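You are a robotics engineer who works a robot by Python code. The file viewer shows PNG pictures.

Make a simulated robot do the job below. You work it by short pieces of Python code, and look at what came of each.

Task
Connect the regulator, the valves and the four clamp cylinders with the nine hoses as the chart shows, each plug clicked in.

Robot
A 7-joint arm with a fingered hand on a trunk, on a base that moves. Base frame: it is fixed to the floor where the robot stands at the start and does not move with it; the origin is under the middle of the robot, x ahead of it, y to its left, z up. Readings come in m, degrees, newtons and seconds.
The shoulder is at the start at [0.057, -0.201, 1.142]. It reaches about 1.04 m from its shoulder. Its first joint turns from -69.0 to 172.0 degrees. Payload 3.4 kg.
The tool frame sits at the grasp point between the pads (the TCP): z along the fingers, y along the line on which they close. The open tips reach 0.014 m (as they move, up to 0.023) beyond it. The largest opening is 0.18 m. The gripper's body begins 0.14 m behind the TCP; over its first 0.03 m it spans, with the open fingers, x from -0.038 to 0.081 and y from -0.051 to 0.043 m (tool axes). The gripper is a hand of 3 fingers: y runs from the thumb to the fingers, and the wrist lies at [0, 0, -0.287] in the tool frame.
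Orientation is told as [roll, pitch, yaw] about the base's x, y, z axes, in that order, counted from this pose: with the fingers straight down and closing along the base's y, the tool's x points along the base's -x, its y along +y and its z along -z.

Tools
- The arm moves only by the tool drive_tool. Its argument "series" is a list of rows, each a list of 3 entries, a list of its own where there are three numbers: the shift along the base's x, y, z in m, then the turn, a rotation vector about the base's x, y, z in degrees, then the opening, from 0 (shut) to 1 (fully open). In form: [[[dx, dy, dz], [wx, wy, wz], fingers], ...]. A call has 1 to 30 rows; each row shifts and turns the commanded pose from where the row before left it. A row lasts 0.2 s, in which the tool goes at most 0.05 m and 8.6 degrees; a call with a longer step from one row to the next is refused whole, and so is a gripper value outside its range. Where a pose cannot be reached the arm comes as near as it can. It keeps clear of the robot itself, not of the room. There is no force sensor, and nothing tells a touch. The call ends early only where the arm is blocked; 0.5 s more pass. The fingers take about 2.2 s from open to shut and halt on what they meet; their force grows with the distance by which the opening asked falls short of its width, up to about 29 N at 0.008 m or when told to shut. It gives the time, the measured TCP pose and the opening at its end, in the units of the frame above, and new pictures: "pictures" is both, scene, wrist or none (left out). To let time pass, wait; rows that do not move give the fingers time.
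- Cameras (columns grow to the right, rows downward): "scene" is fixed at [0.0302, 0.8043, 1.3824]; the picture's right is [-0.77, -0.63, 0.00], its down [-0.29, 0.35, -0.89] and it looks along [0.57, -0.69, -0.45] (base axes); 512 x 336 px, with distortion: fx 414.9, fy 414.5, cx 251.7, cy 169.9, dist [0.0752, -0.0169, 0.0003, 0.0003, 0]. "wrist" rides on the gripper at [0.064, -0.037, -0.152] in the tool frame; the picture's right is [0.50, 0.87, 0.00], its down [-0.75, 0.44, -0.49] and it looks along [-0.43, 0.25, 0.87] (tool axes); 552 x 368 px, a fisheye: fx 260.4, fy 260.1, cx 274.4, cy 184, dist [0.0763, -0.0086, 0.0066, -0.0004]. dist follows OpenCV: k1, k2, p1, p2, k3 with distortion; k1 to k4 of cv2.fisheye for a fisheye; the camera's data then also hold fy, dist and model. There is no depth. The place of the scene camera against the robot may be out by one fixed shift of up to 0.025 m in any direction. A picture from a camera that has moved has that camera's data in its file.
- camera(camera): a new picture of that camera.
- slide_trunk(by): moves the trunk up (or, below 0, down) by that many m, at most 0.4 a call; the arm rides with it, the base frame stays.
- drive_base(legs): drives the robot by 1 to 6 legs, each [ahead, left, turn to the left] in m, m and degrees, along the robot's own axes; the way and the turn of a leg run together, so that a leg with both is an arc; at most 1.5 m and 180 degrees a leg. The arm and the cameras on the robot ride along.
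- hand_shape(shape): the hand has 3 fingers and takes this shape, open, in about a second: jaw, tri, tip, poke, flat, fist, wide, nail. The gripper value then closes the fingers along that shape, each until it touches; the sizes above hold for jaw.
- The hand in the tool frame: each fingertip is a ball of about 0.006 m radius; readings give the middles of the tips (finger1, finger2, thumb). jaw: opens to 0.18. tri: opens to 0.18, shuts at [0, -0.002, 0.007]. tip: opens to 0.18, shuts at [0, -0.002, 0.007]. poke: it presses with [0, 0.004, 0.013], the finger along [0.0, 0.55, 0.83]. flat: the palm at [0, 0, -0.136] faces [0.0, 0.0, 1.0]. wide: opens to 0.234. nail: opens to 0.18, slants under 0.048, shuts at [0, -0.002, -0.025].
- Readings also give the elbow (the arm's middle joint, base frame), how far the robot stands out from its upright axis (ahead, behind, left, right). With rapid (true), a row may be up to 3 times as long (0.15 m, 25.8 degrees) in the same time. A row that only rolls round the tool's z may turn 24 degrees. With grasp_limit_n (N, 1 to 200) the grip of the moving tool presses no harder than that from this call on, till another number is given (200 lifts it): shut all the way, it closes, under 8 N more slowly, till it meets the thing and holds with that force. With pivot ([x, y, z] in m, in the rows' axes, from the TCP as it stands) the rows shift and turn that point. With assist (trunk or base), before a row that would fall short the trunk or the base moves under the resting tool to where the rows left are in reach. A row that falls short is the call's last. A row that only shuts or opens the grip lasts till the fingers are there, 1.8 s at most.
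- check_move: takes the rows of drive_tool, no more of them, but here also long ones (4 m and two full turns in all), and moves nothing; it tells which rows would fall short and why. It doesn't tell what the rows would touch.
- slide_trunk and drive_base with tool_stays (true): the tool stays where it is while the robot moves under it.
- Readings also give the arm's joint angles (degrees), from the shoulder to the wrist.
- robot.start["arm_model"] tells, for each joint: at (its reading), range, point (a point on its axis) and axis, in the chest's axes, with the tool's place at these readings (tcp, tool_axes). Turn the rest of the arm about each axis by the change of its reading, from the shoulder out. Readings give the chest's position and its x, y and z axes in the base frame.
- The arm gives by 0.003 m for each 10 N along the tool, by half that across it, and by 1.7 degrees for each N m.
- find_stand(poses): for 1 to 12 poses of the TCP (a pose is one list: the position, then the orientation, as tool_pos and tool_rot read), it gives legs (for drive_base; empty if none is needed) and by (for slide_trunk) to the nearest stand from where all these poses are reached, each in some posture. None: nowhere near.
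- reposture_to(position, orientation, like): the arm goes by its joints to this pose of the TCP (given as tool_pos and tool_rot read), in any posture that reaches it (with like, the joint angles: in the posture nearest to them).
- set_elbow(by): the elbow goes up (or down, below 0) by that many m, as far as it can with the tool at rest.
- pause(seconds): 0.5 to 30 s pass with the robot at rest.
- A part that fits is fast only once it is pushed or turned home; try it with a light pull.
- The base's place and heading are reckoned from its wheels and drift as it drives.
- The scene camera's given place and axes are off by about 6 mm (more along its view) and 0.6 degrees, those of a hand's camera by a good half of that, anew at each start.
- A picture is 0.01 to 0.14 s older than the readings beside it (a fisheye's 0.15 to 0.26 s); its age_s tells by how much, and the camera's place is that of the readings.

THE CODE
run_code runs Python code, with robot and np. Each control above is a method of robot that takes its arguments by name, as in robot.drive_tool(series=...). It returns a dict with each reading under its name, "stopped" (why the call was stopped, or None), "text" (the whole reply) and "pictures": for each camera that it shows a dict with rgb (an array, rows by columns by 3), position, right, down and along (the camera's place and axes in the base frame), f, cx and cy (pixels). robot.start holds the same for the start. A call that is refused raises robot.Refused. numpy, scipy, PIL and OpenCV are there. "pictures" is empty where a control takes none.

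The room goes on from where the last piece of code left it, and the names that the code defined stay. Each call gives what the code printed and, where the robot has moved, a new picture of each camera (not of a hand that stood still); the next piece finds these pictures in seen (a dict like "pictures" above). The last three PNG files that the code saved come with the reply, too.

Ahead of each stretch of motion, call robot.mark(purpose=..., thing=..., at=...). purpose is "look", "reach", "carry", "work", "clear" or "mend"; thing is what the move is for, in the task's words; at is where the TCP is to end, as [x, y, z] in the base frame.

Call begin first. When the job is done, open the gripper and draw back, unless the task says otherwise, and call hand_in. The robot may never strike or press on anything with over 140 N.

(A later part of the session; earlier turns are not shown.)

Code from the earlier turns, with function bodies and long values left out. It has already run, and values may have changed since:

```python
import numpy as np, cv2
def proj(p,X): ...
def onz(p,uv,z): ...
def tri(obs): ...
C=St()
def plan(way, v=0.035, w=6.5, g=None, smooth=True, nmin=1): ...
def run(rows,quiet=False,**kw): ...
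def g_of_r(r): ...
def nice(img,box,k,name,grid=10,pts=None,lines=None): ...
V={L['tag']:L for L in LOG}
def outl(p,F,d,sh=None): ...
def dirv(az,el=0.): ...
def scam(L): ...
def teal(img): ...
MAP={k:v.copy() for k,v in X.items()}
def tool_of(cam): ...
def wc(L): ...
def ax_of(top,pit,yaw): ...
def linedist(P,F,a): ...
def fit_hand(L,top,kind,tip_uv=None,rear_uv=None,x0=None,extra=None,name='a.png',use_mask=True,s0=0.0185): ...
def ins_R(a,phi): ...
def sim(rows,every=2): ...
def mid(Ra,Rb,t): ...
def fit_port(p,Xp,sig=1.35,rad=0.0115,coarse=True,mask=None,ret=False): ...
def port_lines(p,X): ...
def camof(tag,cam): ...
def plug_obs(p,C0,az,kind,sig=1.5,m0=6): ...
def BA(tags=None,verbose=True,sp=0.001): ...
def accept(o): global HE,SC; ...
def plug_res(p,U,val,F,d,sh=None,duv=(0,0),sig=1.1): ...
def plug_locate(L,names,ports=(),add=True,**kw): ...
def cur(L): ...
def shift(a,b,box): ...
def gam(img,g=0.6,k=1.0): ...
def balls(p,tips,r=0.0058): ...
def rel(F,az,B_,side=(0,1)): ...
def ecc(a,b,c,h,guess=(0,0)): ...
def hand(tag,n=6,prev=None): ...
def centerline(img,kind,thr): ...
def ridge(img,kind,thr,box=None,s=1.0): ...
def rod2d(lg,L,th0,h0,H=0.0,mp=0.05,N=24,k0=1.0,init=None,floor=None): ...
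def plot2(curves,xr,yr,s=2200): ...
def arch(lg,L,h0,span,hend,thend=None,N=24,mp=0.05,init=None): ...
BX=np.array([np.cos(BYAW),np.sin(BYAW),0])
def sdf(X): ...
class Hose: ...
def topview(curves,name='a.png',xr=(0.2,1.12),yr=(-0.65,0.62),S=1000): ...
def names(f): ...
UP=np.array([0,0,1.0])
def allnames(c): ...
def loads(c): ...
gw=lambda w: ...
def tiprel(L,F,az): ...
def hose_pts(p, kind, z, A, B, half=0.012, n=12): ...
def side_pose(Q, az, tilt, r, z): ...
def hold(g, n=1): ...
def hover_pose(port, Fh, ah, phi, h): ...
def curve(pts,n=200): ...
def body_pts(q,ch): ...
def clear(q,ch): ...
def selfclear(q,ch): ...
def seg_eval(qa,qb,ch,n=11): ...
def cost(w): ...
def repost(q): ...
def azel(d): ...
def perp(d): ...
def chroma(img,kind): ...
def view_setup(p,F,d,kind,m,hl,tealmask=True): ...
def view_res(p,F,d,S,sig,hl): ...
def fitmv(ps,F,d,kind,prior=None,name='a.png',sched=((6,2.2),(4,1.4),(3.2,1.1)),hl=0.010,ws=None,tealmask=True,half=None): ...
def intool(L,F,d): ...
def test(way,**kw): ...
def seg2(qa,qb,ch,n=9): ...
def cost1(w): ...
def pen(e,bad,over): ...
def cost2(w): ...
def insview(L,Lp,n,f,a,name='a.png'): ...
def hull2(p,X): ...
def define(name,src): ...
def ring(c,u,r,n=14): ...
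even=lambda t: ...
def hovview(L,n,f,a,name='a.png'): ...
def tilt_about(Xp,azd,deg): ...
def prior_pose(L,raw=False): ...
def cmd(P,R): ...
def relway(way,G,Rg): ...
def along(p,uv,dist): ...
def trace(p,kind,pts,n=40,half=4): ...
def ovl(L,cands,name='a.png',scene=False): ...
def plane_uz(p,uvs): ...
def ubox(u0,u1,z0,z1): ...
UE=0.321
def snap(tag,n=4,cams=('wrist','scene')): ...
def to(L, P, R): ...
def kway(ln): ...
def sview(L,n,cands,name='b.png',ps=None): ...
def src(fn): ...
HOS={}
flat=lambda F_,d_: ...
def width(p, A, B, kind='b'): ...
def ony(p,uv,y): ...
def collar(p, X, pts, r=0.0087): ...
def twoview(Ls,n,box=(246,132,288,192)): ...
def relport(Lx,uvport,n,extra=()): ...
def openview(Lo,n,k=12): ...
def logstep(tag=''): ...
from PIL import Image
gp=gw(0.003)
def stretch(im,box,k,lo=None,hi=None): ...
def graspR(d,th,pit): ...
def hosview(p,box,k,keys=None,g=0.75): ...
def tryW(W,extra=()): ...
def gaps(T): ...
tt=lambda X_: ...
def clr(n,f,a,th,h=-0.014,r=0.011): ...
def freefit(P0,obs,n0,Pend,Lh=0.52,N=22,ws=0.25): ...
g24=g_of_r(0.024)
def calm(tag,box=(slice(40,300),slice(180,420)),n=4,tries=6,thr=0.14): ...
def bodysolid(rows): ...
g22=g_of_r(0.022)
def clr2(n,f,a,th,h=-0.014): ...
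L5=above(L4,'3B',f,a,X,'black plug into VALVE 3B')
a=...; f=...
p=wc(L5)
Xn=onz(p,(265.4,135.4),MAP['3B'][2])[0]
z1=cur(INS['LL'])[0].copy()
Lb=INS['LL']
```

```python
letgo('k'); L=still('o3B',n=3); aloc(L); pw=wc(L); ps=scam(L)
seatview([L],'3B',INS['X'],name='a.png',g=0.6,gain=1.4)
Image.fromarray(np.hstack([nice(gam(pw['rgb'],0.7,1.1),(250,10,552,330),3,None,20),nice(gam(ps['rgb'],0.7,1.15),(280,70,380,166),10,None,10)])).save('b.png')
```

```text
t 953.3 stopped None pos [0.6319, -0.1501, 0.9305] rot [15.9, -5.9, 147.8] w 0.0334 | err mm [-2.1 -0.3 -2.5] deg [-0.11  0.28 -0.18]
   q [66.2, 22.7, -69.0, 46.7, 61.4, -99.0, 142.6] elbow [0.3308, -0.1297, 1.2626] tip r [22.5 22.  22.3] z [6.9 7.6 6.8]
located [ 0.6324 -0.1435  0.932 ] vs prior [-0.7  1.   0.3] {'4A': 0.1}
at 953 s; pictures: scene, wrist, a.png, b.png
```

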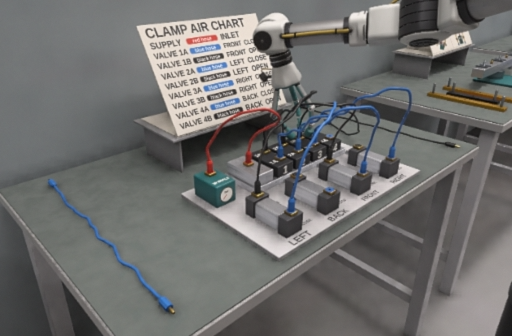

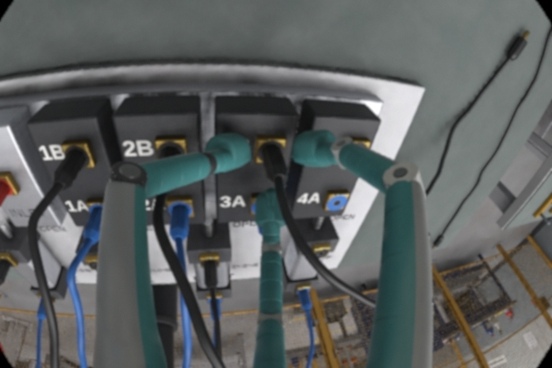

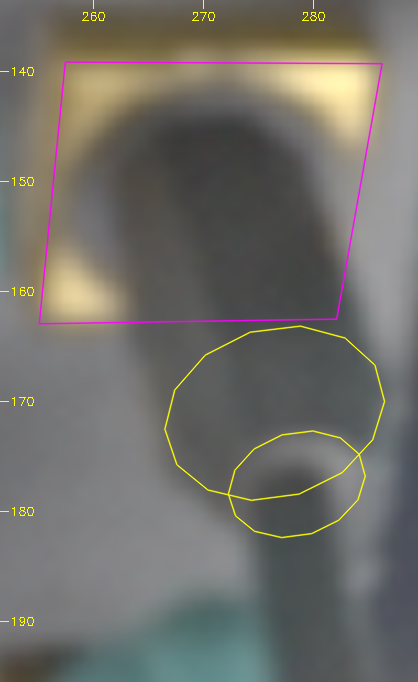

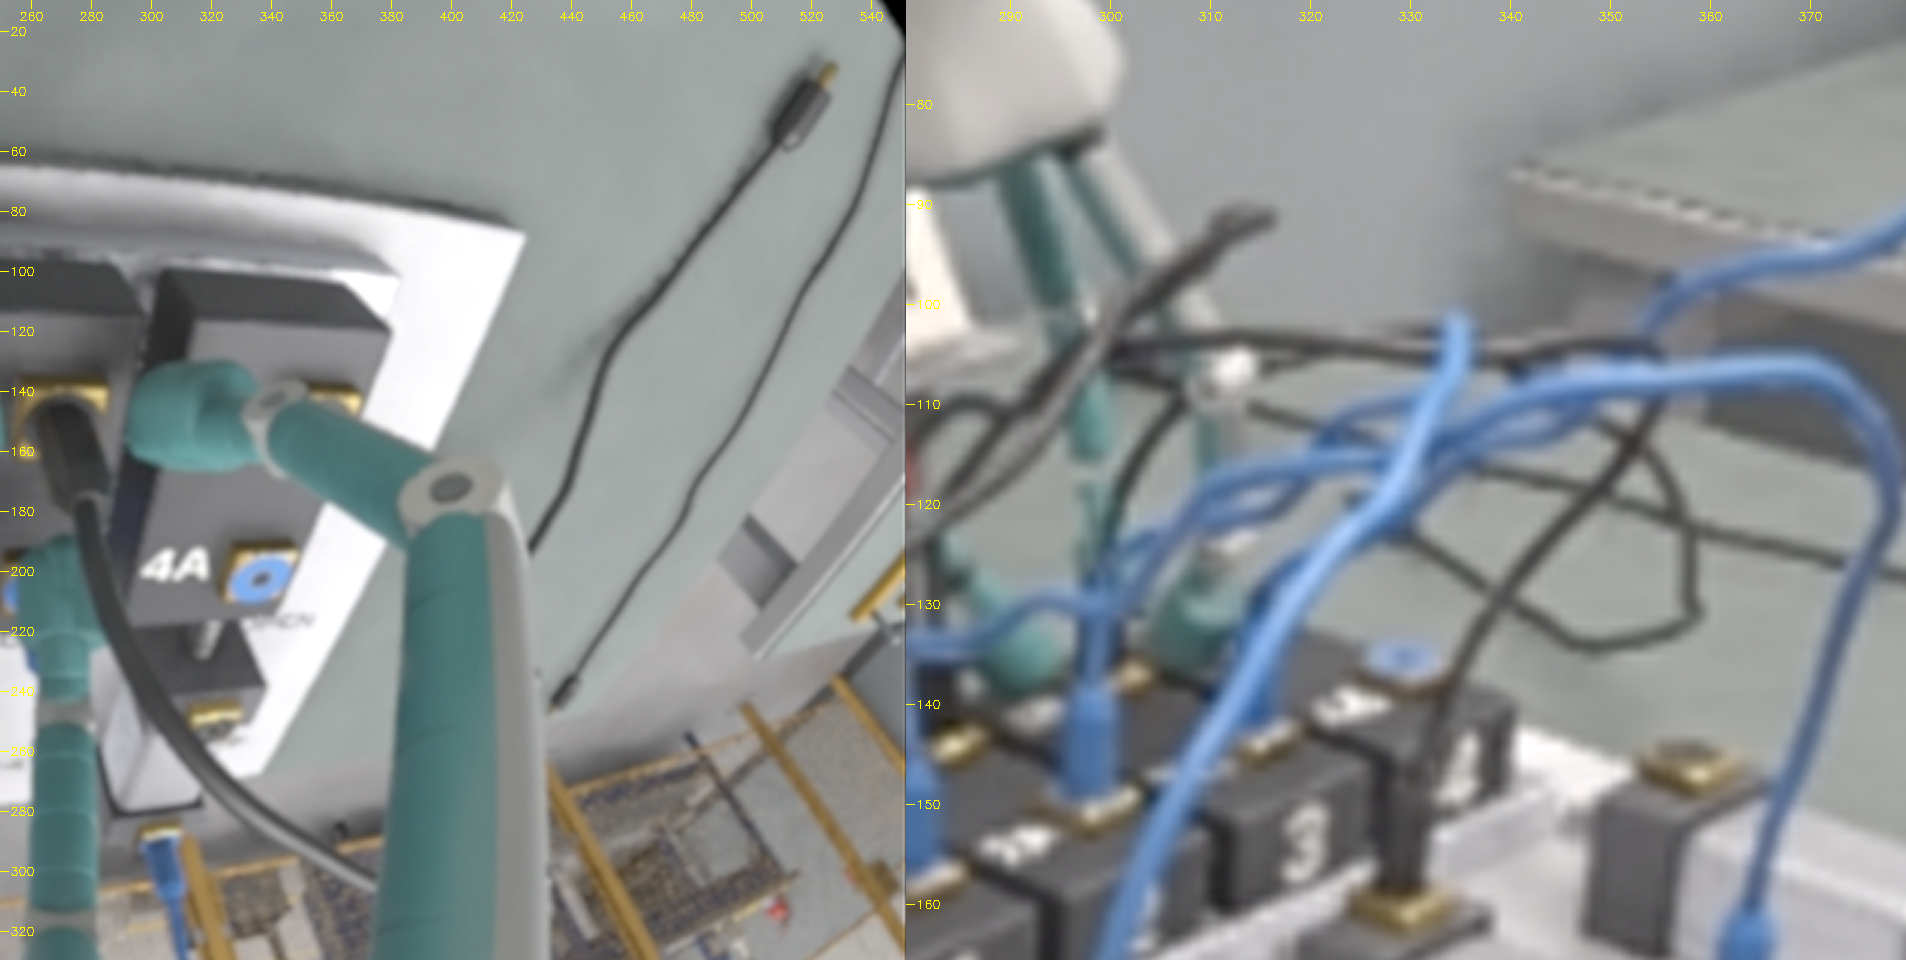

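```python
Pe=onz(pw,(511,57.5),0.852)[0]; print(Pe,onz(pw,(521.5,40),0.852)[0],proj(ps,Pe))
Ew=[(495,76),(478,96),(465,112),(453,127),(447,148),(440,171),(428,192),(279,185),(283,210),(296,240),(315,268),(340,290),(374,305)]
Es=[(299.5,125),(301,117),(306,110),(318,105),(349,112),(355,117),(358,124),(358.5,131),(353,133.5),(347,134),(340,130),(330,123)]
psx=dict(ps,cx=ps['cx']-0.5,cy=ps['cy']+0.5)
Hb=freefit([MAP['3B']+UP*0.029,[0.63,-0.152,0.99],[0.59,-0.20,1.02],[0.54,-0.28,0.98],[0.52,-0.34,0.91],[0.56,-0.38,0.86],[0.60,-0.40,0.849],Pe],[(psx,Es),(pw,Ew)],'3B',Pe); HOS['B']=Hb
s_=np.r_[0,np.cumsum(np.linalg.norm(np.diff(Hb[::-1],axis=0),axis=1))][::-1]; print(np.c_[Hb,s_].round(3))
Image.fromarray(np.hstack([hosview(pw,(250,10,552,330),3,keys=['B']),hosview(ps,(280,70,380,166),10,keys=['B'])])).save('b.png')
```

```text
[ 0.70302075 -0.45252167  0.852     ] [ 0.72720325 -0.46196638  0.852     ] [[329.45978167 121.42037027]]
len 0.535 cost 15.8
[[ 0.637 -0.147  0.941  0.535]
 [ 0.632 -0.145  0.964  0.511]
 [ 0.623 -0.15   0.987  0.486]
 [ 0.609 -0.162  1.002  0.462]
 [ 0.592 -0.179  1.01   0.437]
 [ 0.577 -0.198  1.014  0.412]
 [ 0.564 -0.217  1.008  0.388]
 [ 0.553 -0.236  0.997  0.364]
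 [ 0.544 -0.254  0.983  0.339]
 [ 0.537 -0.272  0.969  0.315]
 [ 0.532 -0.29   0.953  0.291]
 [ 0.53  -0.306  0.935  0.266]
 [ 0.532 -0.321  0.916  0.242]
 [ 0.538 -0.338  0.899  0.218]
 [ 0.547 -0.357  0.886  0.194]
 [ 0.561 -0.373  0.875  0.169]
 [ 0.578 -0.383  0.862  0.145]
 [ 0.598 -0.391  0.85   0.121]
 [ 0.619 -0.404  0.848  0.096]
 [ 0.64  -0.416  0.848  0.072]
 [ 0.66  -0.428  0.849  0.048]
 [ 0.681 -0.441  0.849  0.024]
 [ 0.702 -0.452  0.85   0.   ]]
at 953 s; pictures: b.png
```

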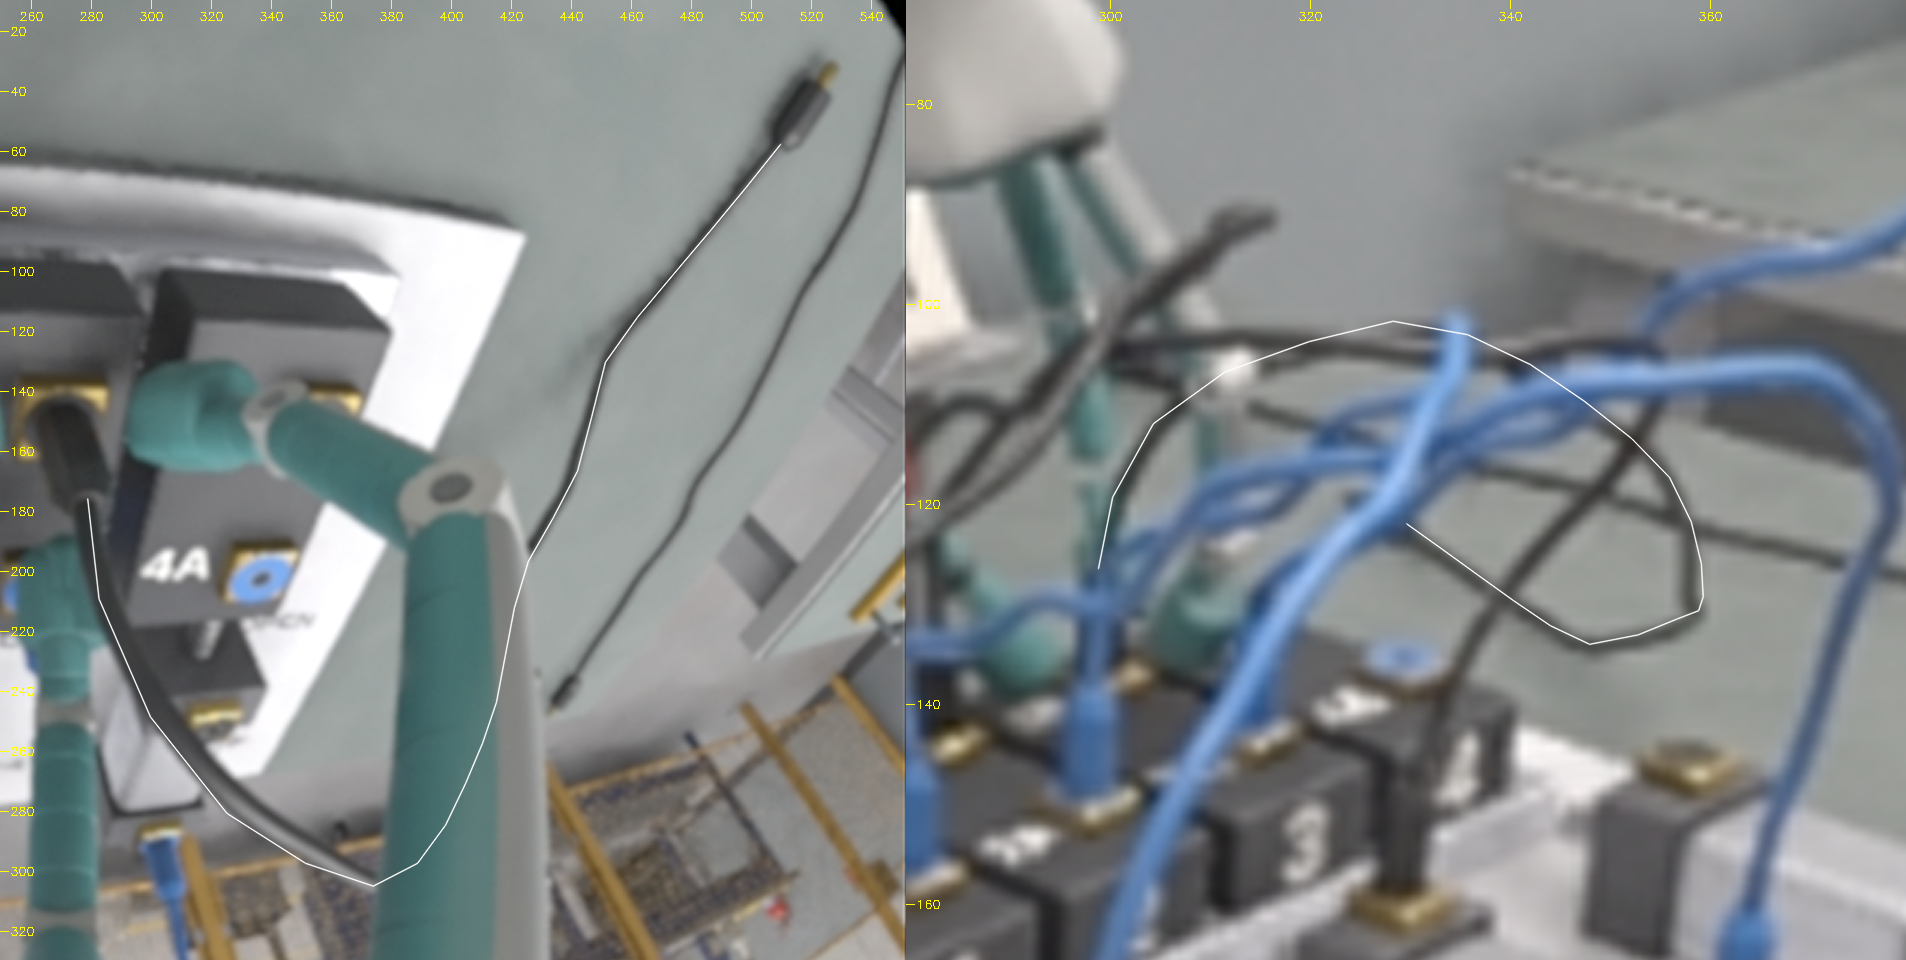

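```python
P0_,R0_=uncmd(C.cp,C.cR)
W=[(P0_+[0.004,0.002,0.05],R0_),((0.648,-0.146,1.035),thR(60,-110,10)),((0.665,-0.23,1.06),thR(95,-40,4)),((0.645,-0.34,1.01),thR(150,-30,5)),((0.606,-0.391,0.945),thR(181,-30,5)),((0.60,-0.393,0.90),thR(183,-30,5))]
way=[cmd(np.array(P,float),R)+(g22,) for P,R in W]
rows=prep(way,box=3,v=0.04,w=8.5)
for ln in (0,3,5): print(ln,tryW(W,[((0.598,-0.394,0.8548),thR(183,-30,ln))])[:150])
```

```text
22 every row is in reach
fingertips at the last pose, as now bent (base frame): [[0.609, -0.379, 0.89], [0.61, -0.418, 0.892], [0.576, -0.4, 0.888]]
hose  [11 10  9 -3 11 26 38 52 66 69 70 68 66 68 73 77 79 77 74 58 39 25 20]
solid [  9  15  34  66  95 115 119 117 111 107 106 103 101 100 101 102 103 108 107  86  63  47  40]
body  [ 30  35  47  69  91 108 121 136 151 161 159 156 153 153 153 147 136 124 113 101  88  76  72]
0 would fall short: row 7 (row 7: the arm is stretched; short by 0.007 m and 1.0 degrees; the last pose is in reach with the trunk moved by -0.05 m; wit
3 every row is in reach fingertips at the last pose, as now bent (base frame): [[0.607, -0.38, 0.845], [0.608, -0.419, 0.846], [0.574, -0.401, 0.844]]
5 every row is in reach fingertips at the last pose, as now bent (base frame): [[0.607, -0.38, 0.845], [0.608, -0.419, 0.847], [0.574, -0.401, 0.843]]
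at 953 s; pictures: scene, wrist
```

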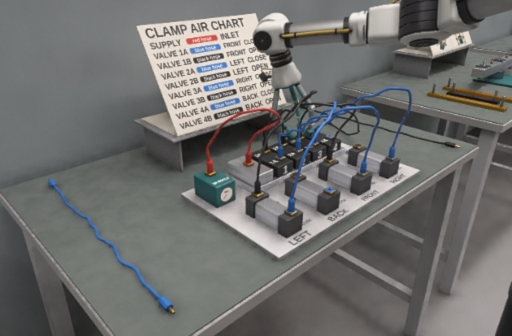

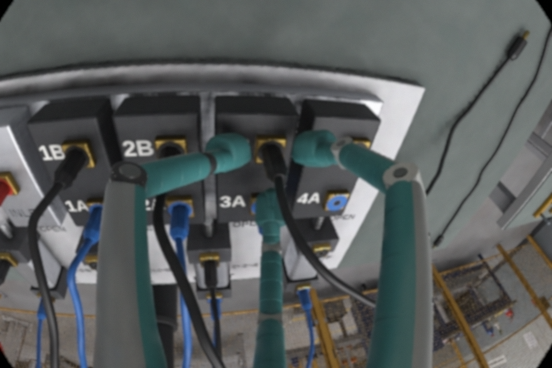

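```python
best=None
for dx1,dy1 in ((0.004,0.002),(0.002,0.008),(0.0,0.011),(0.006,0.008)):
  for dx2,dy2 in ((0.015,0.0),(0.012,0.012),(0.02,0.012),(0.005,0.018),(0.025,0.02)):
    W_=[(P0_+[dx1,dy1,0.04],R0_),(P0_+[dx2,dy2,0.10],thR(58,-110,12))]+W[2:]
    way=[cmd(np.array(P,float),R)+(g22,) for P,R in W_]; pc=np.array(pathclear(plan2(way,box=3,v=0.04,w=8.5)[:8],allh()))
    if best is None or pc[1:,0].min()>best[0]: best=(pc[1:,0].min(),W_,(dx1,dy1,dx2,dy2))
print(best[0],best[2]); W=best[1]
way=[cmd(np.array(P,float),R)+(g22,) for P,R in W]; rows=prep(way,box=3,v=0.04,w=8.5); assert ok(rows)[0] and best[0]>=2
robot.mark(purpose='reach',thing='free end of the black hose for RIGHT OPEN',at=way[-1][0].round(3).tolist())
run(rows); L=still('fe4',n=3); aloc(L); pw=wc(L); ps=scam(L)
Image.fromarray(nice(gam(pw['rgb'],0.75,1.1),(160,0,460,300),4,None,10,lines=[(proj(pw,HOS['B']),(255,255,255))])).save('a.png')
```

```text
7 (0.002, 0.008, 0.005, 0.018)
22 every row is in reach
fingertips at the last pose, as now bent (base frame): [[0.609, -0.379, 0.89], [0.61, -0.418, 0.892], [0.576, -0.4, 0.888]]
hose  [11  9  8  7 18 25 32 46 62 68 70 68 66 68 73 77 79 77 74 58 39 25 20]
solid [  9  15  34  66  95 114 122 120 114 108 106 104 101 100 101 102 103 108 108  86  64  47  40]
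body  [ 30  34  45  65  84 100 113 128 146 160 160 156 154 153 153 148 136 124 113 101  88  77  72]
t 958.3 stopped None pos [0.596, -0.4, 0.897] rot [4.4, -2.7, -87.2] w 0.0334 | err mm [-3.6 -1.8 -1.8] deg [ 0.03 -0.2  -0.18]
   q [59.9, 51.7, -69.7, 55.5, 73.9, -71.9, -0.2] elbow [0.2248, -0.2942, 1.2772] tip r [22.5 22.  22.3] z [7.  7.6 6.8]
no ports seen
at 958 s; pictures: scene, wrist, a.png
```

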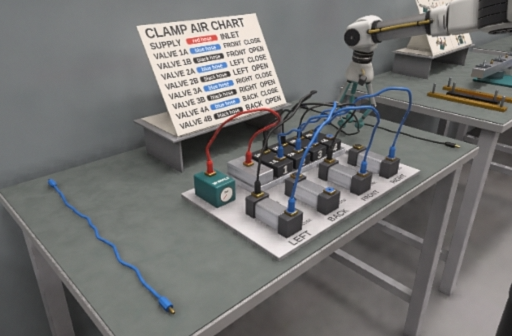

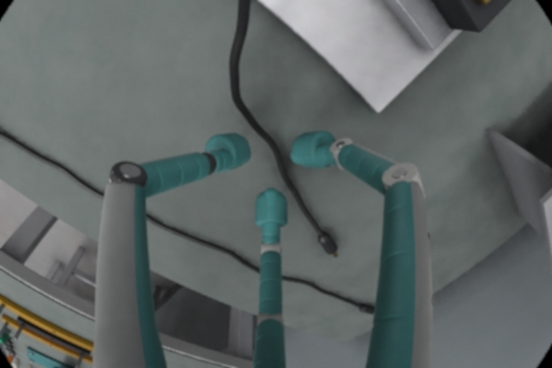

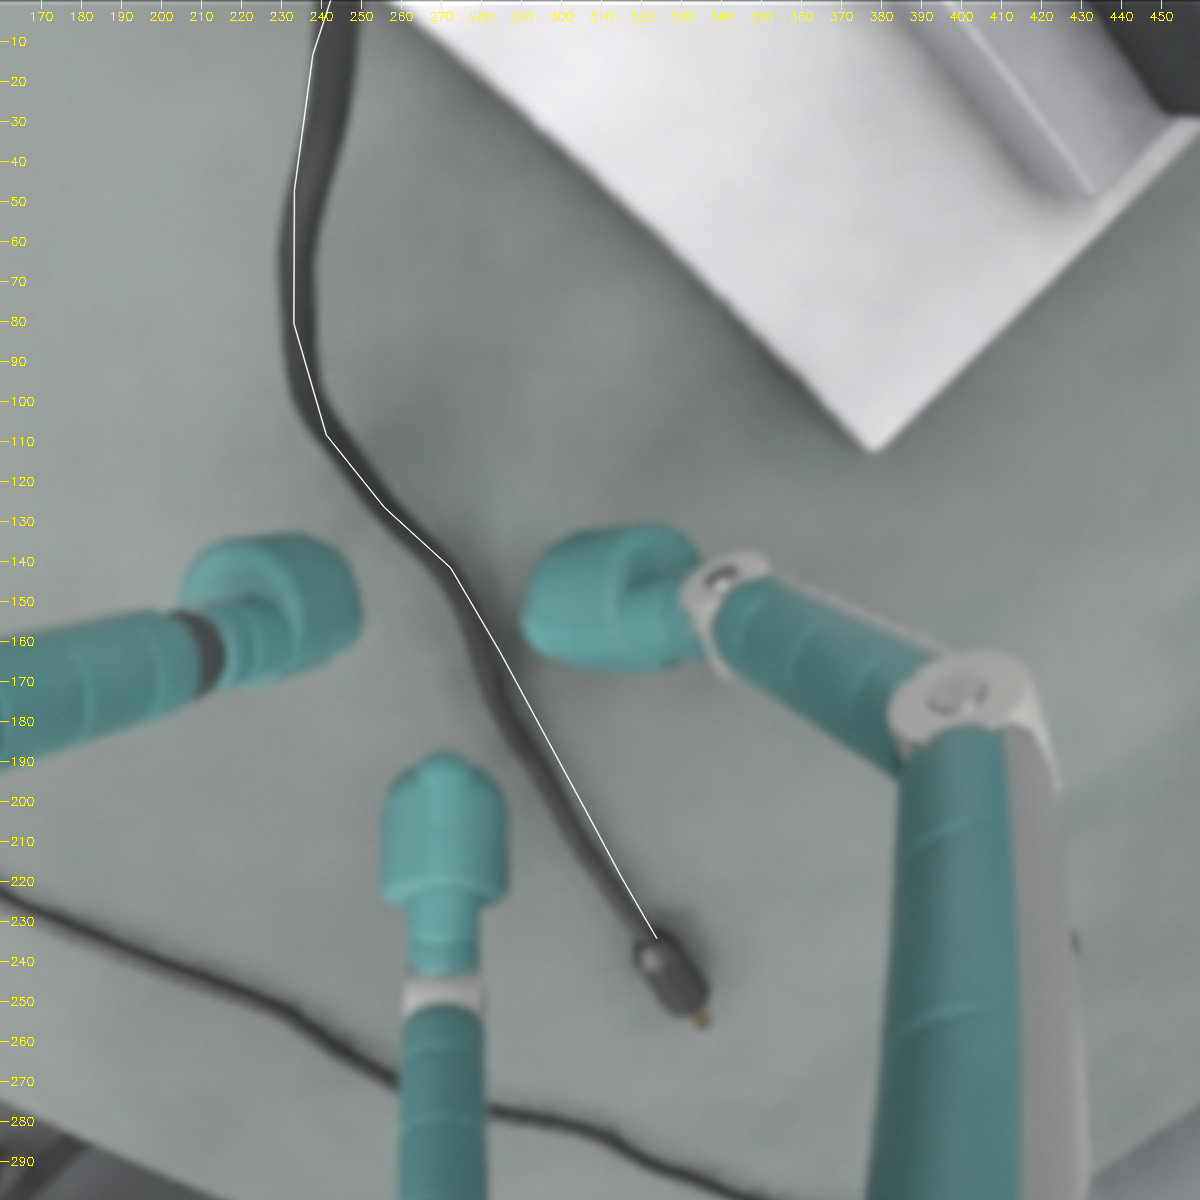

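```python
pp=wc(V['o3B']); Ew2=[(244,5),(241,32),(234.5,60),(234.5,85),(238,102),(248,116),(259,130),(270,143),(277,156),(283,173),(292,190),(305,211),(320,232)]
Pe=onz(pw,(322.5,236),0.852)[0]; print(Pe)
pp2=dict(pp,cx=pp['cx']+(511-proj(pp,Pe)[0][0]),cy=pp['cy']+(57.5-proj(pp,Pe)[0][1])); print(pp2['cx']-pp['cx'],pp2['cy']-pp['cy'])
print(match3(pw,Ew2[3:],pp2,[(511,57.5),(495,76),(478,96),(465,112),(453,127),(447,148),(440,171),(428,192)]).round(4))
print(match3(pw,Ew2[:9],psx,Es[4:]).round(4))
print(np.array([onz(pw,uv,0.848)[0] for uv in Ew2[5:]]).round(4))
```

```text
[ 0.7017526  -0.45409926  0.852     ]
-0.3294647199704741 -1.1125259935773215
[[ 0.549  -0.3586  0.8858  0.1933]
 [ 0.5566 -0.3688  0.8791  0.1179]
 [ 0.5682 -0.3766  0.8699  0.1673]
 [ 0.582  -0.3847  0.8611  0.0562]
 [ 0.5974 -0.3931  0.8516  0.0935]
 [ 0.6099 -0.4015  0.8482  0.0409]
 [ 0.6248 -0.4142  0.8453  0.0737]
 [ 0.6427 -0.4256  0.8449  0.0964]
 [ 0.6679 -0.4391  0.8464  0.1426]
 [ 0.6962 -0.4513  0.8512  0.0834]]
[[ 0.5316 -0.3164  0.901   0.0486]
 [ 0.5384 -0.3278  0.9212  0.0223]
 [ 0.5418 -0.3435  0.8993  0.0021]
 [ 0.5486 -0.3544  0.9037  0.0382]
 [ 0.5543 -0.3596  0.9113  0.0409]
 [ 0.5614 -0.3604  0.9212  0.0366]
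 [ 0.5823 -0.3853  0.8594  0.0252]
 [ 0.5758 -0.3635  0.931   0.0533]
 [ 0.6097 -0.4013  0.8486  0.038 ]]
[[ 0.5711 -0.3836  0.848 ]
 [ 0.5847 -0.3893  0.848 ]
 [ 0.5984 -0.3944  0.848 ]
 [ 0.6099 -0.4016  0.848 ]
 [ 0.6237 -0.413   0.848 ]
 [ 0.6412 -0.424   0.848 ]
 [ 0.6669 -0.4381  0.848 ]
 [ 0.6987 -0.4535  0.848 ]]
at 958 s; pictures: none, as the robot has not moved
```

```python
HOS.pop('B',None)
Rp=thR(182,-30,3.5); G=np.array([0.5925,-0.3905,0.8553])-0.0023*dirv(62)
way=[to(L,G+UP*0.016,Rp)+(g_of_r(0.020),),to(L,G,Rp)+(g_of_r(0.019),)]
W=[((0.577,-0.40,0.91),thR(175,-30,3)),((0.50,-0.41,0.985),thR(150)),((0.41,-0.37,1.01),thR(118)),((0.342,-0.31,1.0),thR(88)),((0.312,-0.285,0.955),thR(70)),((0.302,-0.28,0.90),thR(62))]
way2=[cmd(np.array(P,float),R)+(gp,) for P,R in W]
t=robot.check_move(series=longrows(way+way2))['text']; print(t[:200]); assert t.startswith('every row')
run(plan(way,v=0.016)); run(hold(gp,4),grasp_limit_n=4); print(spiral())
L2=snap('pin5',n=1,cams=('wrist',)); rows=plan2(way2,box=4,v=0.034,w=8.4); print(len(rows),np.array(pathclear(rows,allh())).T)
Image.fromarray(nice(gam(wc(L2)['rgb'],0.7,1.15),(190,80,390,260),5,None,20)).save('a.png')
```

```text
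every row is in reach
fingertips at the last pose, as now bent (base frame): [[0.31, -0.306, 0.89], [0.277, -0.287, 0.89], [0.309, -0.267, 0.89]]
t 959.4 stopped None pos [0.5926, -0.397, 0.8546] rot [3.0, -2.0, -87.7] w 0.0277 | err mm [-1.6 -0.8 -2.3] deg [-0.17 -0.25  0.05]
   q [58.5, 46.3, -69.5, 45.4, 74.8, -69.6, -4.6] elbow [0.2411, -0.2677, 1.2562] tip r [18.6 19.1 19.2] z [6.7 7.4 6.6]
t 961.2 stopped None pos [0.5922, -0.3974, 0.8569] rot [3.2, -1.8, -87.7] w 0.0 | err mm [-2.  -1.2 -0. ] deg [ 0.03 -0.44  0.06]
   q [58.6, 46.2, -69.5, 45.3, 74.8, -69.6, -4.7] elbow [0.2411, -0.2677, 1.2562] tip r [8.7 8.  5.8] z [7.2 8.5 7.6]
tips r [8.7 8.  5.8] az off [-5.  5. -1.]
20 [[194 194 197 202 211 219 207 193 178 159 141 122 104  85  68  53  44  42  44  46  46]
 [  0   4  16  34  58  84 105 121 133 141 146 148 148 137 121 104  86  68  53  41  38]]
at 961 s; pictures: scene, wrist, a.png
```

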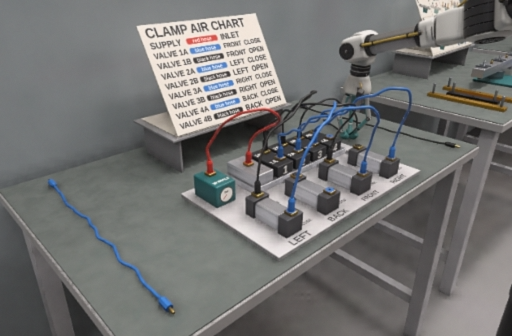

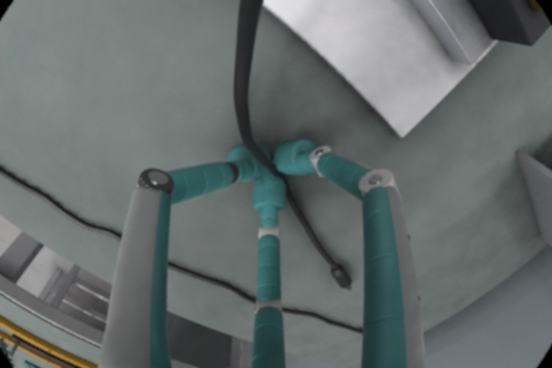

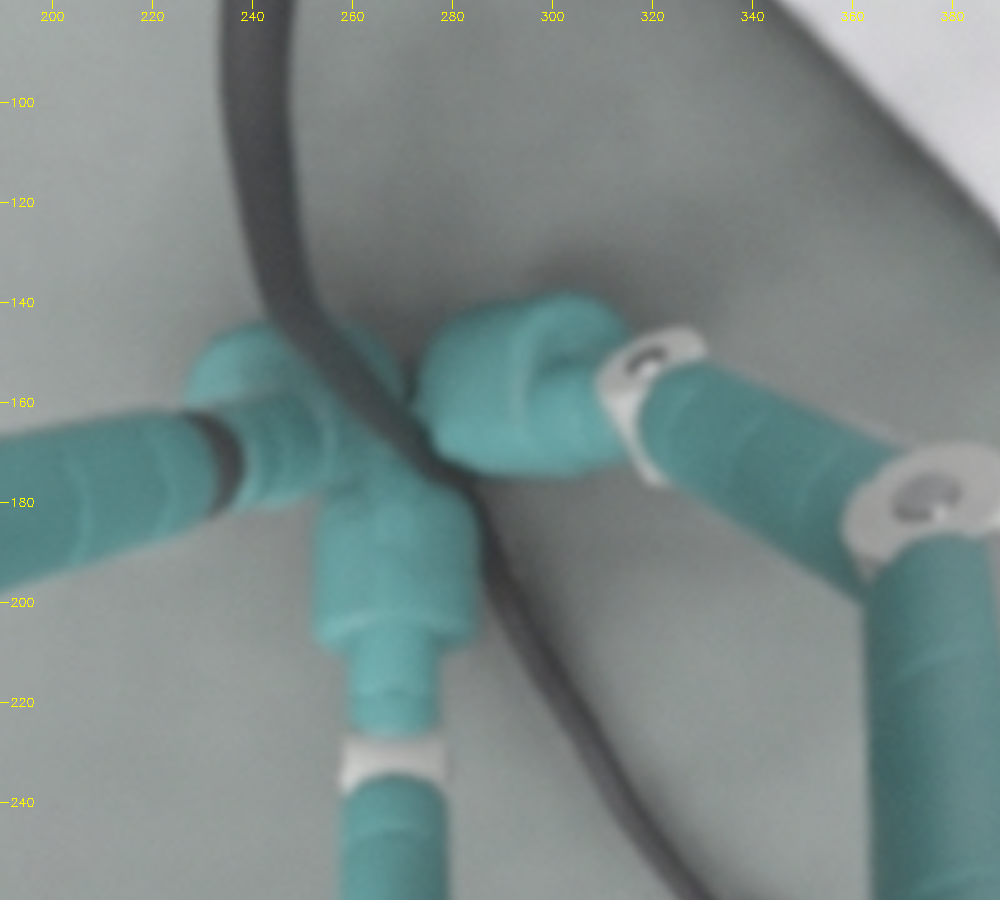

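```python
robot.mark(purpose='carry',thing='free end of the black hose for RIGHT OPEN',at=way2[-1][0].round(3).tolist())
run(rows); print(spiral())
L=snap('sw4',n=1); Image.fromarray(np.hstack([cv2.resize(gam(wc(L)['rgb'],0.7,1.1),(828,552)),nice(gam(scam(L)['rgb'],0.75,1.1),(280,70,500,254),3,None,20)[:552]])).save('a.png')
```

```text
t 966.5 stopped None pos [0.2976, -0.2859, 0.8991] rot [0.1, 0.0, 152.0] w 0.0 | err mm [-3.9 -0.3  0.3] deg [-0.09  0.05 -0.09]
   q [37.1, 91.7, -75.6, 124.9, 66.2, -58.6, 158.2] elbow [0.0052, -0.3967, 1.3874] tip r [9.5 8.6 4.6] z [8.7 7.6 7.5]
tips r [9.5 8.6 4.6] az off [-3. 13. -1.]
at 967 s; pictures: scene, wrist, a.png
```

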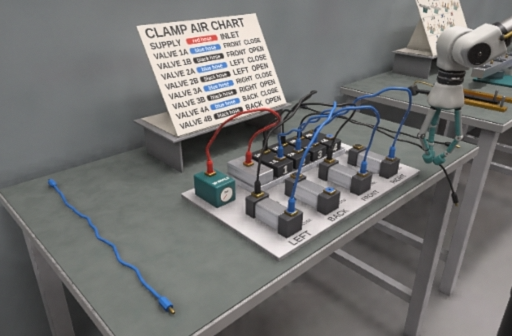

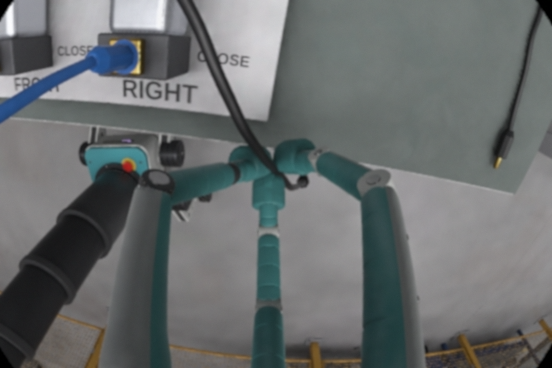

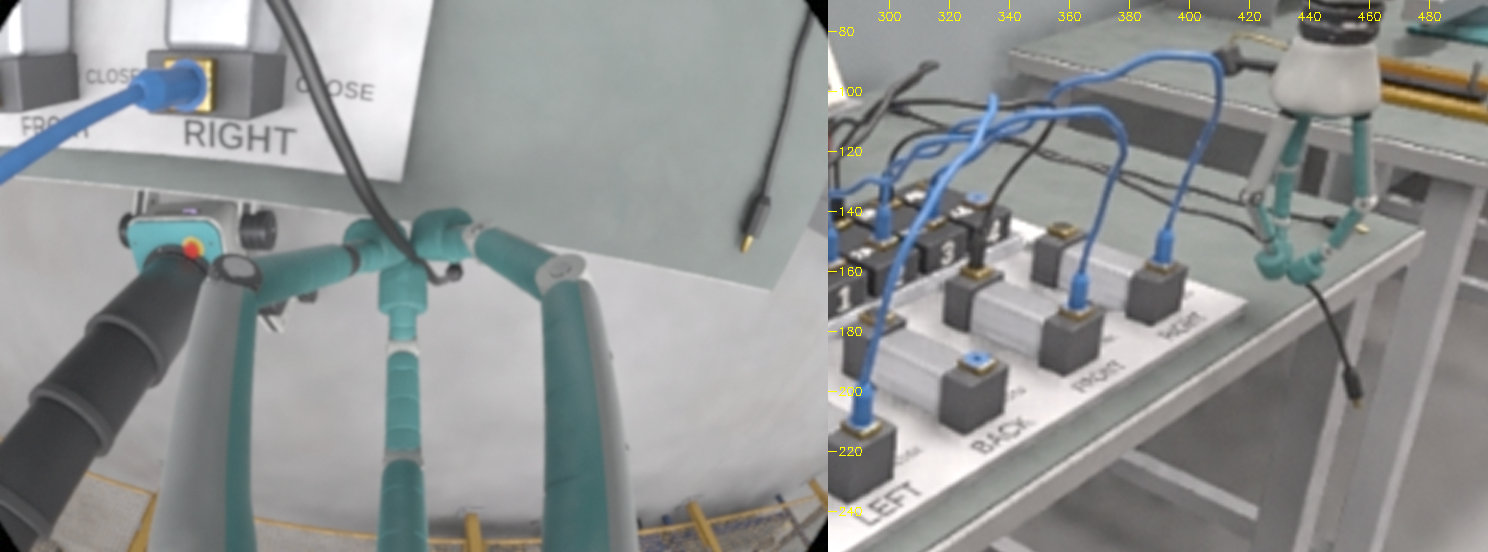

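```python
g28=g_of_r(0.028)
robot.mark(purpose='clear',thing='free end of the black hose for RIGHT OPEN',at=(C.cp+[0.003,0,-0.012]).round(3).tolist())
run([[[0.0015,0,-0.006],[0,0,0],gp],[[0.0015,0,-0.006],[0,0,0],g_of_r(0.015)]]+hold(g28,3),grasp_limit_n=14); print(spiral())
L=snap('rel4',n=1); Image.fromarray(np.hstack([cv2.resize(gam(wc(L)['rgb'],0.7,1.1),(828,552)),nice(gam(scam(L)['rgb'],0.75,1.1),(360,110,490,248),4,None,20)[:552]])).save('a.png')
```

```text
t 968.2 stopped None pos [0.3017, -0.2869, 0.8852] rot [0.0, -0.1, 152.0] w 0.0448 | err mm [-2.8 -1.3 -1.6] deg [ 0.05  0.09 -0.09]
   q [36.4, 90.0, -76.1, 123.0, 65.3, -57.8, 158.2] elbow [0.0134, -0.3936, 1.3784] tip r [29.4 29.3 27.9] z [7.3 6.8 7.8]
tips r [29.4 29.3 27.9] az off [-1. -0. -1.]
at 969 s; pictures: scene, wrist, a.png
```

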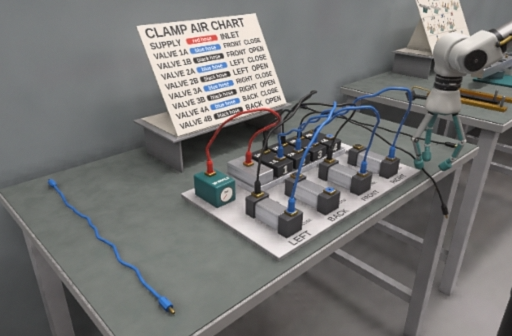

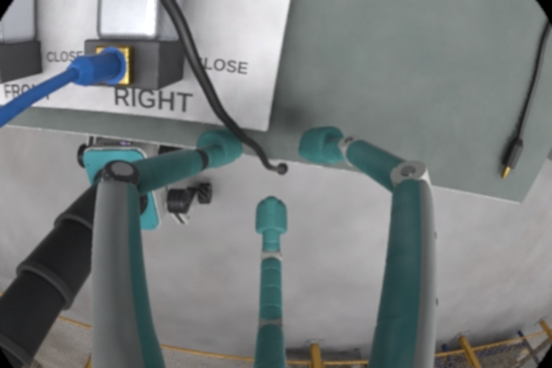

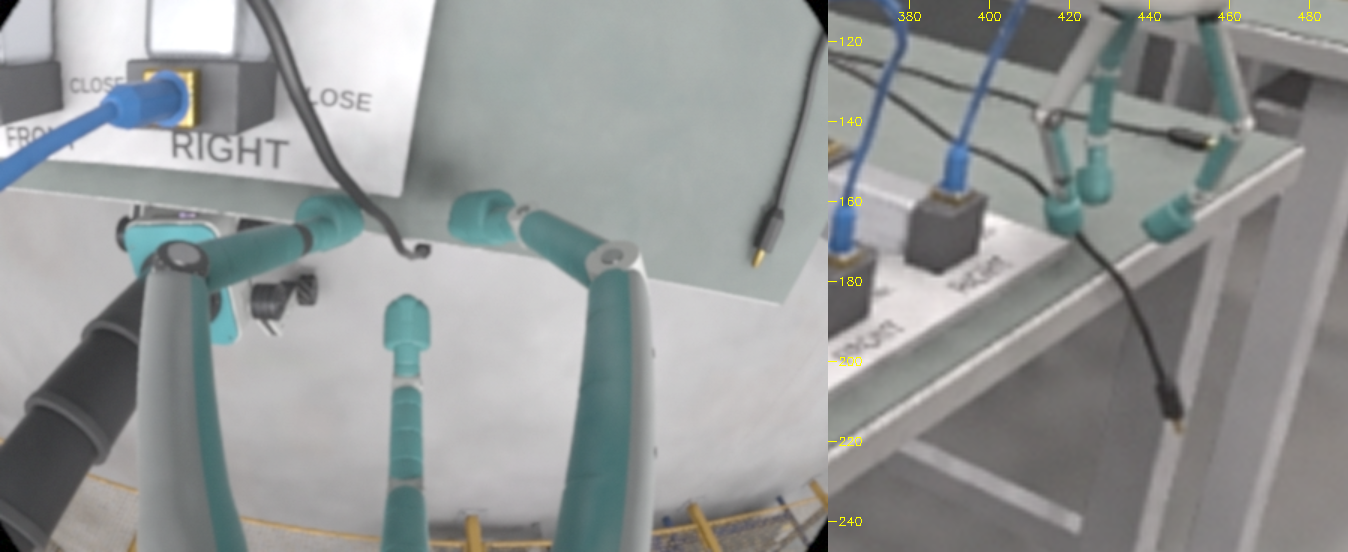

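```python
L=calm('k3h2',n=3); pw=wc(L); ps=scam(L)
Image.fromarray(np.hstack([nice(gam(pw['rgb'],0.7,1.15),(190,80,320,200),6,None,10),nice(gam(ps['rgb'],0.7,1.2),(390,135,470,225),8,None,10)])).save('a.png')
```

```text
calm 0 0.02
at 969 s; pictures: a.png
```

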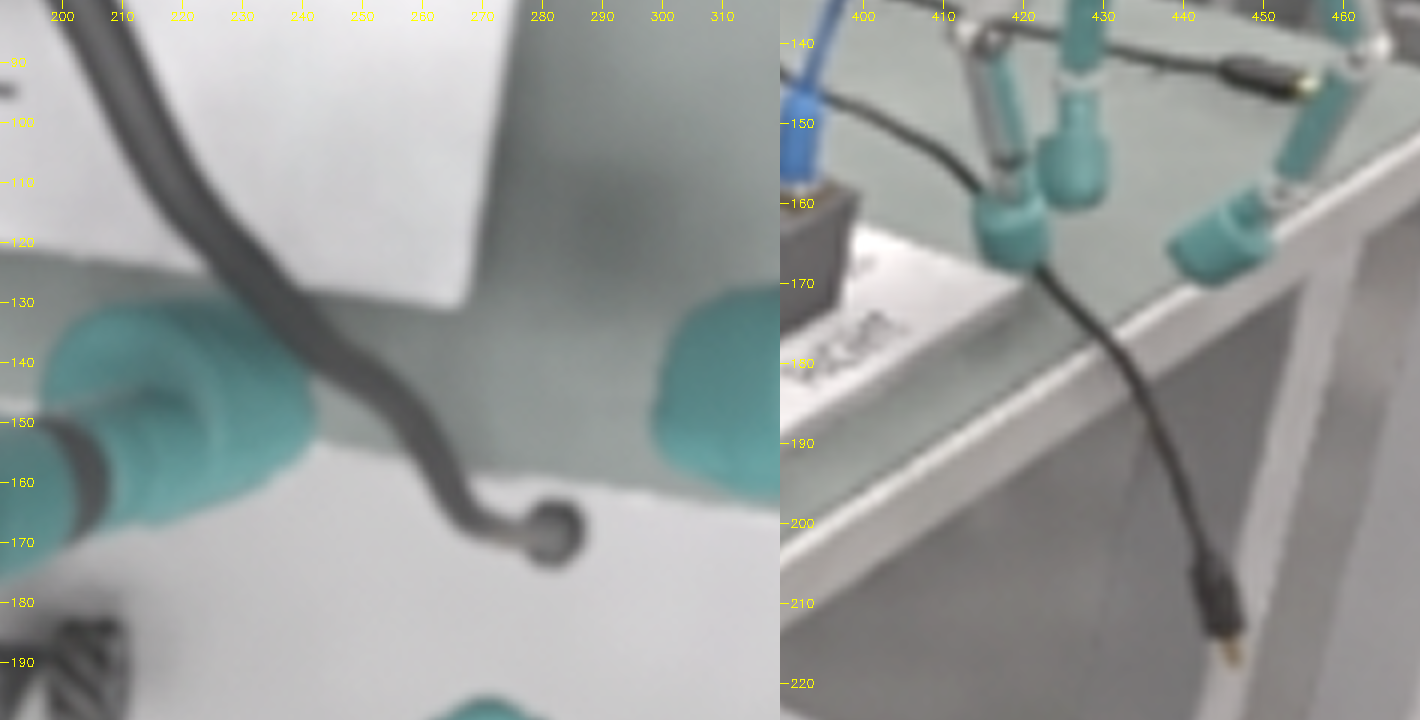

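```python
F0,r1=tri([(pw,(282.8,168.3)),(ps,(445.3,214))]); Rr,r2=tri([(pw,(281,168.8)),(ps,(442.7,203.3))]); print(F0,r1,Rr,r2,azel(F0-Rr),F0@BX-UE)
Ew=[(274,169),(268,167),(263,157),(256,147),(245,139),(233,127),(221,112),(209,88),(190,50),(175,15)]
Es=[(442.7,203),(440,196),(437,189),(433,180),(428,174),(422,168),(414,158),(409,153.5),(400,148.5),(390,143.5),(378,135),(365,127)]
B=match3(pw,Ew,ps,Es); print(B.round(3))
```

```text
[ 0.23645862 -0.29534376  0.73619965] [array([-0.7, -1.7]), array([ 0.9, -0.2])] [ 0.24949834 -0.29207341  0.76699982] [array([-0.4, -1. ]), array([ 0.5, -0.1])] (np.float64(-165.92065688136208), np.float64(-66.4198431100663)) -0.047785724966903975
[[ 0.253 -0.284  0.777  0.011]
 [ 0.274 -0.278  0.817  0.02 ]
 [ 0.297 -0.274  0.846  0.019]
 [ 0.31  -0.269  0.859  0.028]
 [ 0.321 -0.262  0.872  0.034]
 [ 0.334 -0.257  0.888  0.079]
 [ 0.346 -0.252  0.899  0.066]
 [ 0.361 -0.248  0.907  0.064]
 [ 0.38  -0.241  0.915  0.052]
 [ 0.396 -0.237  0.921  0.118]]
at 969 s; pictures: none, as the robot has not moved
```

```python
F=F0+UP*0.001; d=(F0-Rr)/np.linalg.norm(F0-Rr)
HOS['B']=np.vstack([F-d*0.029,[0.26,-0.286,0.79],B[1:,:3],[0.5,-0.2,0.95],[0.6,-0.16,0.975],MAP['3B']+UP*0.029])
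for th in (168,173,178,183):
  out=[]
  for pit in (18,22,25,28):
    Rg=graspR(d,th,pit); Pg=encl_pose(F,d,Rg,0.0145); A=fing_pts(Pg,Rg,0.019); A[:,3]+=np.tile([0.001,0.003,0.004,0.003]+[0]*14,3)
    out.append((pit,round(1e3*fclear(Pg,Rg,0.019)),round(1e3*(np.linalg.norm(A[:,None,:3]-allh()[None],axis=2).min(1)-A[:,3]-0.003).min()),np.round(azel(Rg[:,2])).tolist()))
  print(th,out)
```

```text
168 [(18, -8, 12, [-118.0, -79.0]), (22, -2, 11, [-97.0, -79.0]), (25, 2, 11, [-82.0, -78.0]), (28, 6, 11, [-69.0, -77.0])]
173 [(18, -4, 12, [-121.0, -80.0]), (22, 1, 11, [-96.0, -81.0]), (25, 5, 11, [-78.0, -81.0]), (28, 10, 11, [-63.0, -79.0])]
178 [(18, -9, 12, [-126.0, -82.0]), (22, -3, 11, [-97.0, -83.0]), (25, 1, 11, [-73.0, -83.0]), (28, 5, 11, [-54.0, -81.0])]
183 [(18, -13, 12, [-134.0, -83.0]), (22, -8, 11, [-100.0, -85.0]), (25, -4, 11, [-66.0, -85.0]), (28, 1, 11, [-41.0, -83.0])]
at 969 s; pictures: none, as the robot has not moved
```

```python
P0_,R0_=uncmd(C.cp,C.cR)
W=[(P0_+[-0.022,0.006,0.004],thR(66)),((0.243,-0.278,0.888),thR(100)),((0.224,-0.293,0.862),thR(148)),((0.224,-0.294,0.826),thR(173))]
gs=[g28,g_of_r(0.025),g24,g_of_r(0.022)]
way=[cmd(np.array(P,float),R)+(g,) for (P,R),g in zip(W,gs)]; rows=prep(way,box=2,v=0.02,w=8.4)
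pc=np.array(pathclear(rows,allh())); assert ok(rows)[0] and pc[:,1].min()>3 and pc[3:,0].min()>2
robot.mark(purpose='reach',thing='black plug for RIGHT OPEN',at=cmd(F+UP*0.02,thR(173))[0].round(3).tolist())
run(rows); L=calm('k3h3',n=3); pw=wc(L); ps2=scam2(L)
F,d=fit2([pw,ps2],F,d,'k',off=[0.02,0.6],ws=[1,0.5],sched=((10,3.5),(6,2.2),(4,1.4),(2.8,0.95)),prior=lambda F_,d_:(F_-F)/0.008); intool(L,F,d); print(F@BX-UE)
```

```text
16 every row is in reach
fingertips at the last pose, as now bent (base frame): [[0.238, -0.277, 0.816], [0.232, -0.327, 0.816], [0.193, -0.297, 0.816]]
hose  [ 0  5 18 30 31 33 36 35 33 31 30 30 30 27 23 21 21]
solid [23 26 33 33 32 32 32 32 30 29 28 29 28 26 23 25 25]
body  [ 52  53  51  43  37  35  38  45  53  63  75  89 103 114 105  99  97]
t 972.4 stopped None pos [0.2213, -0.301, 0.8222] rot [-0.1, 0.0, -96.9] w 0.0317 | err mm [-2.2 -1.3 -2.6] deg [0.01 0.1  0.01]
   q [25.0, 93.2, -82.3, 122.9, 52.0, -43.1, 53.9] elbow [-0.0043, -0.394, 1.387] tip r [21.3 22.6 23.5] z [6.7 6.8 7.7]
calm 0 0.02
cap shift [-1.42 -0.75] rms 0.20
F [ 0.2302 -0.2915  0.7465] az,el [166.1 -15.8] sd [0.4 0.7 2.1] [1.3 3.1] rad/off [-0.07  0.    0.    0.02  0.11  0.24] cost 82
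in tool: s 251.9 off [-25.5 248.7] alpha 74.1 dir -83
-0.05447198123233954
at 972 s; pictures: scene, wrist, a.png
```

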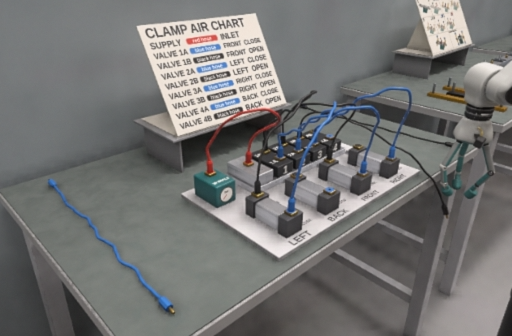

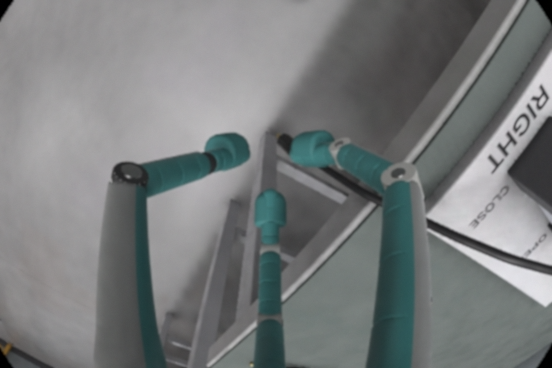

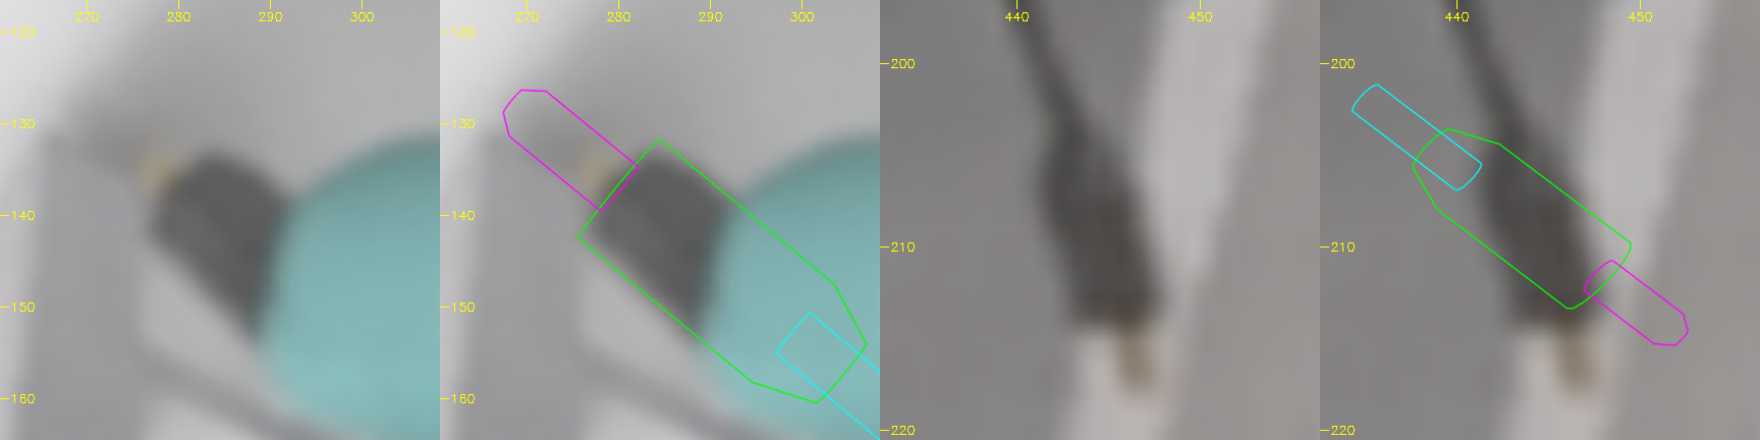

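```python
pp=wc(V['k3h2'])
F,r1=tri([(pw,(282.6,139.2)),(ps2,(445.2,214))]); T1,r2=tri([(pw,(277.5,134.6)),(ps2,(446.5,217.8))]); print(F,r1,T1,r2,azel(T1-F))
print(proj(pp,F),proj(pw,F-d*0+(Rr-F0)))
Rr2,r3=tri([(pp,(281,168.8)),(ps2,(442.7,203.3))]); F1,r4=tri([(pp,(282.8,168.3)),(ps2,(445.2,214))]); print(F1,Rr2,azel(F1-Rr2))
Ew=[(305,166),(325,176),(345,187),(365,196),(378,202),(432,224),(460,237),(500,256),(545,268)]
print(match3(pw,Ew,ps2,Es).round(3))
Image.fromarray(nice(gam(pw['rgb'],0.6,1.2),(260,120,400,220),10,None,10,lines=[(proj(pw,HOS['B']),(255,255,255))]+outl(pw,F,dirv(190)*0.42-UP*0.907))).save('a.png')
```

```text
[ 0.23531695 -0.29666894  0.73298775] [array([-0.1, -0. ]), array([-0.1, -0. ])] [ 0.23016835 -0.29744569  0.72230934] [array([-0.3, -0.1]), array([-0.1, -0. ])] (np.float64(-171.42071564082326), np.float64(-64.00579455497095))
[[283.0317165  166.37984156]] [[298.51013472 152.95723093]]
[ 0.2341106  -0.2959983   0.73404742] [ 0.24703247 -0.29274822  0.76485742] (np.float64(-165.88195311303323), np.float64(-66.6130858856063))
[[ 0.256 -0.298  0.776  0.025]
 [ 0.267 -0.291  0.799  0.058]
 [ 0.276 -0.285  0.819  0.055]
 [ 0.284 -0.279  0.835  0.045]
 [ 0.291 -0.277  0.841  0.065]
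 [ 0.316 -0.267  0.867  0.088]
 [ 0.327 -0.262  0.88   0.107]
 [ 0.346 -0.256  0.897  0.049]
 [ 0.373 -0.245  0.912  0.072]]
at 972 s; pictures: a.png
```

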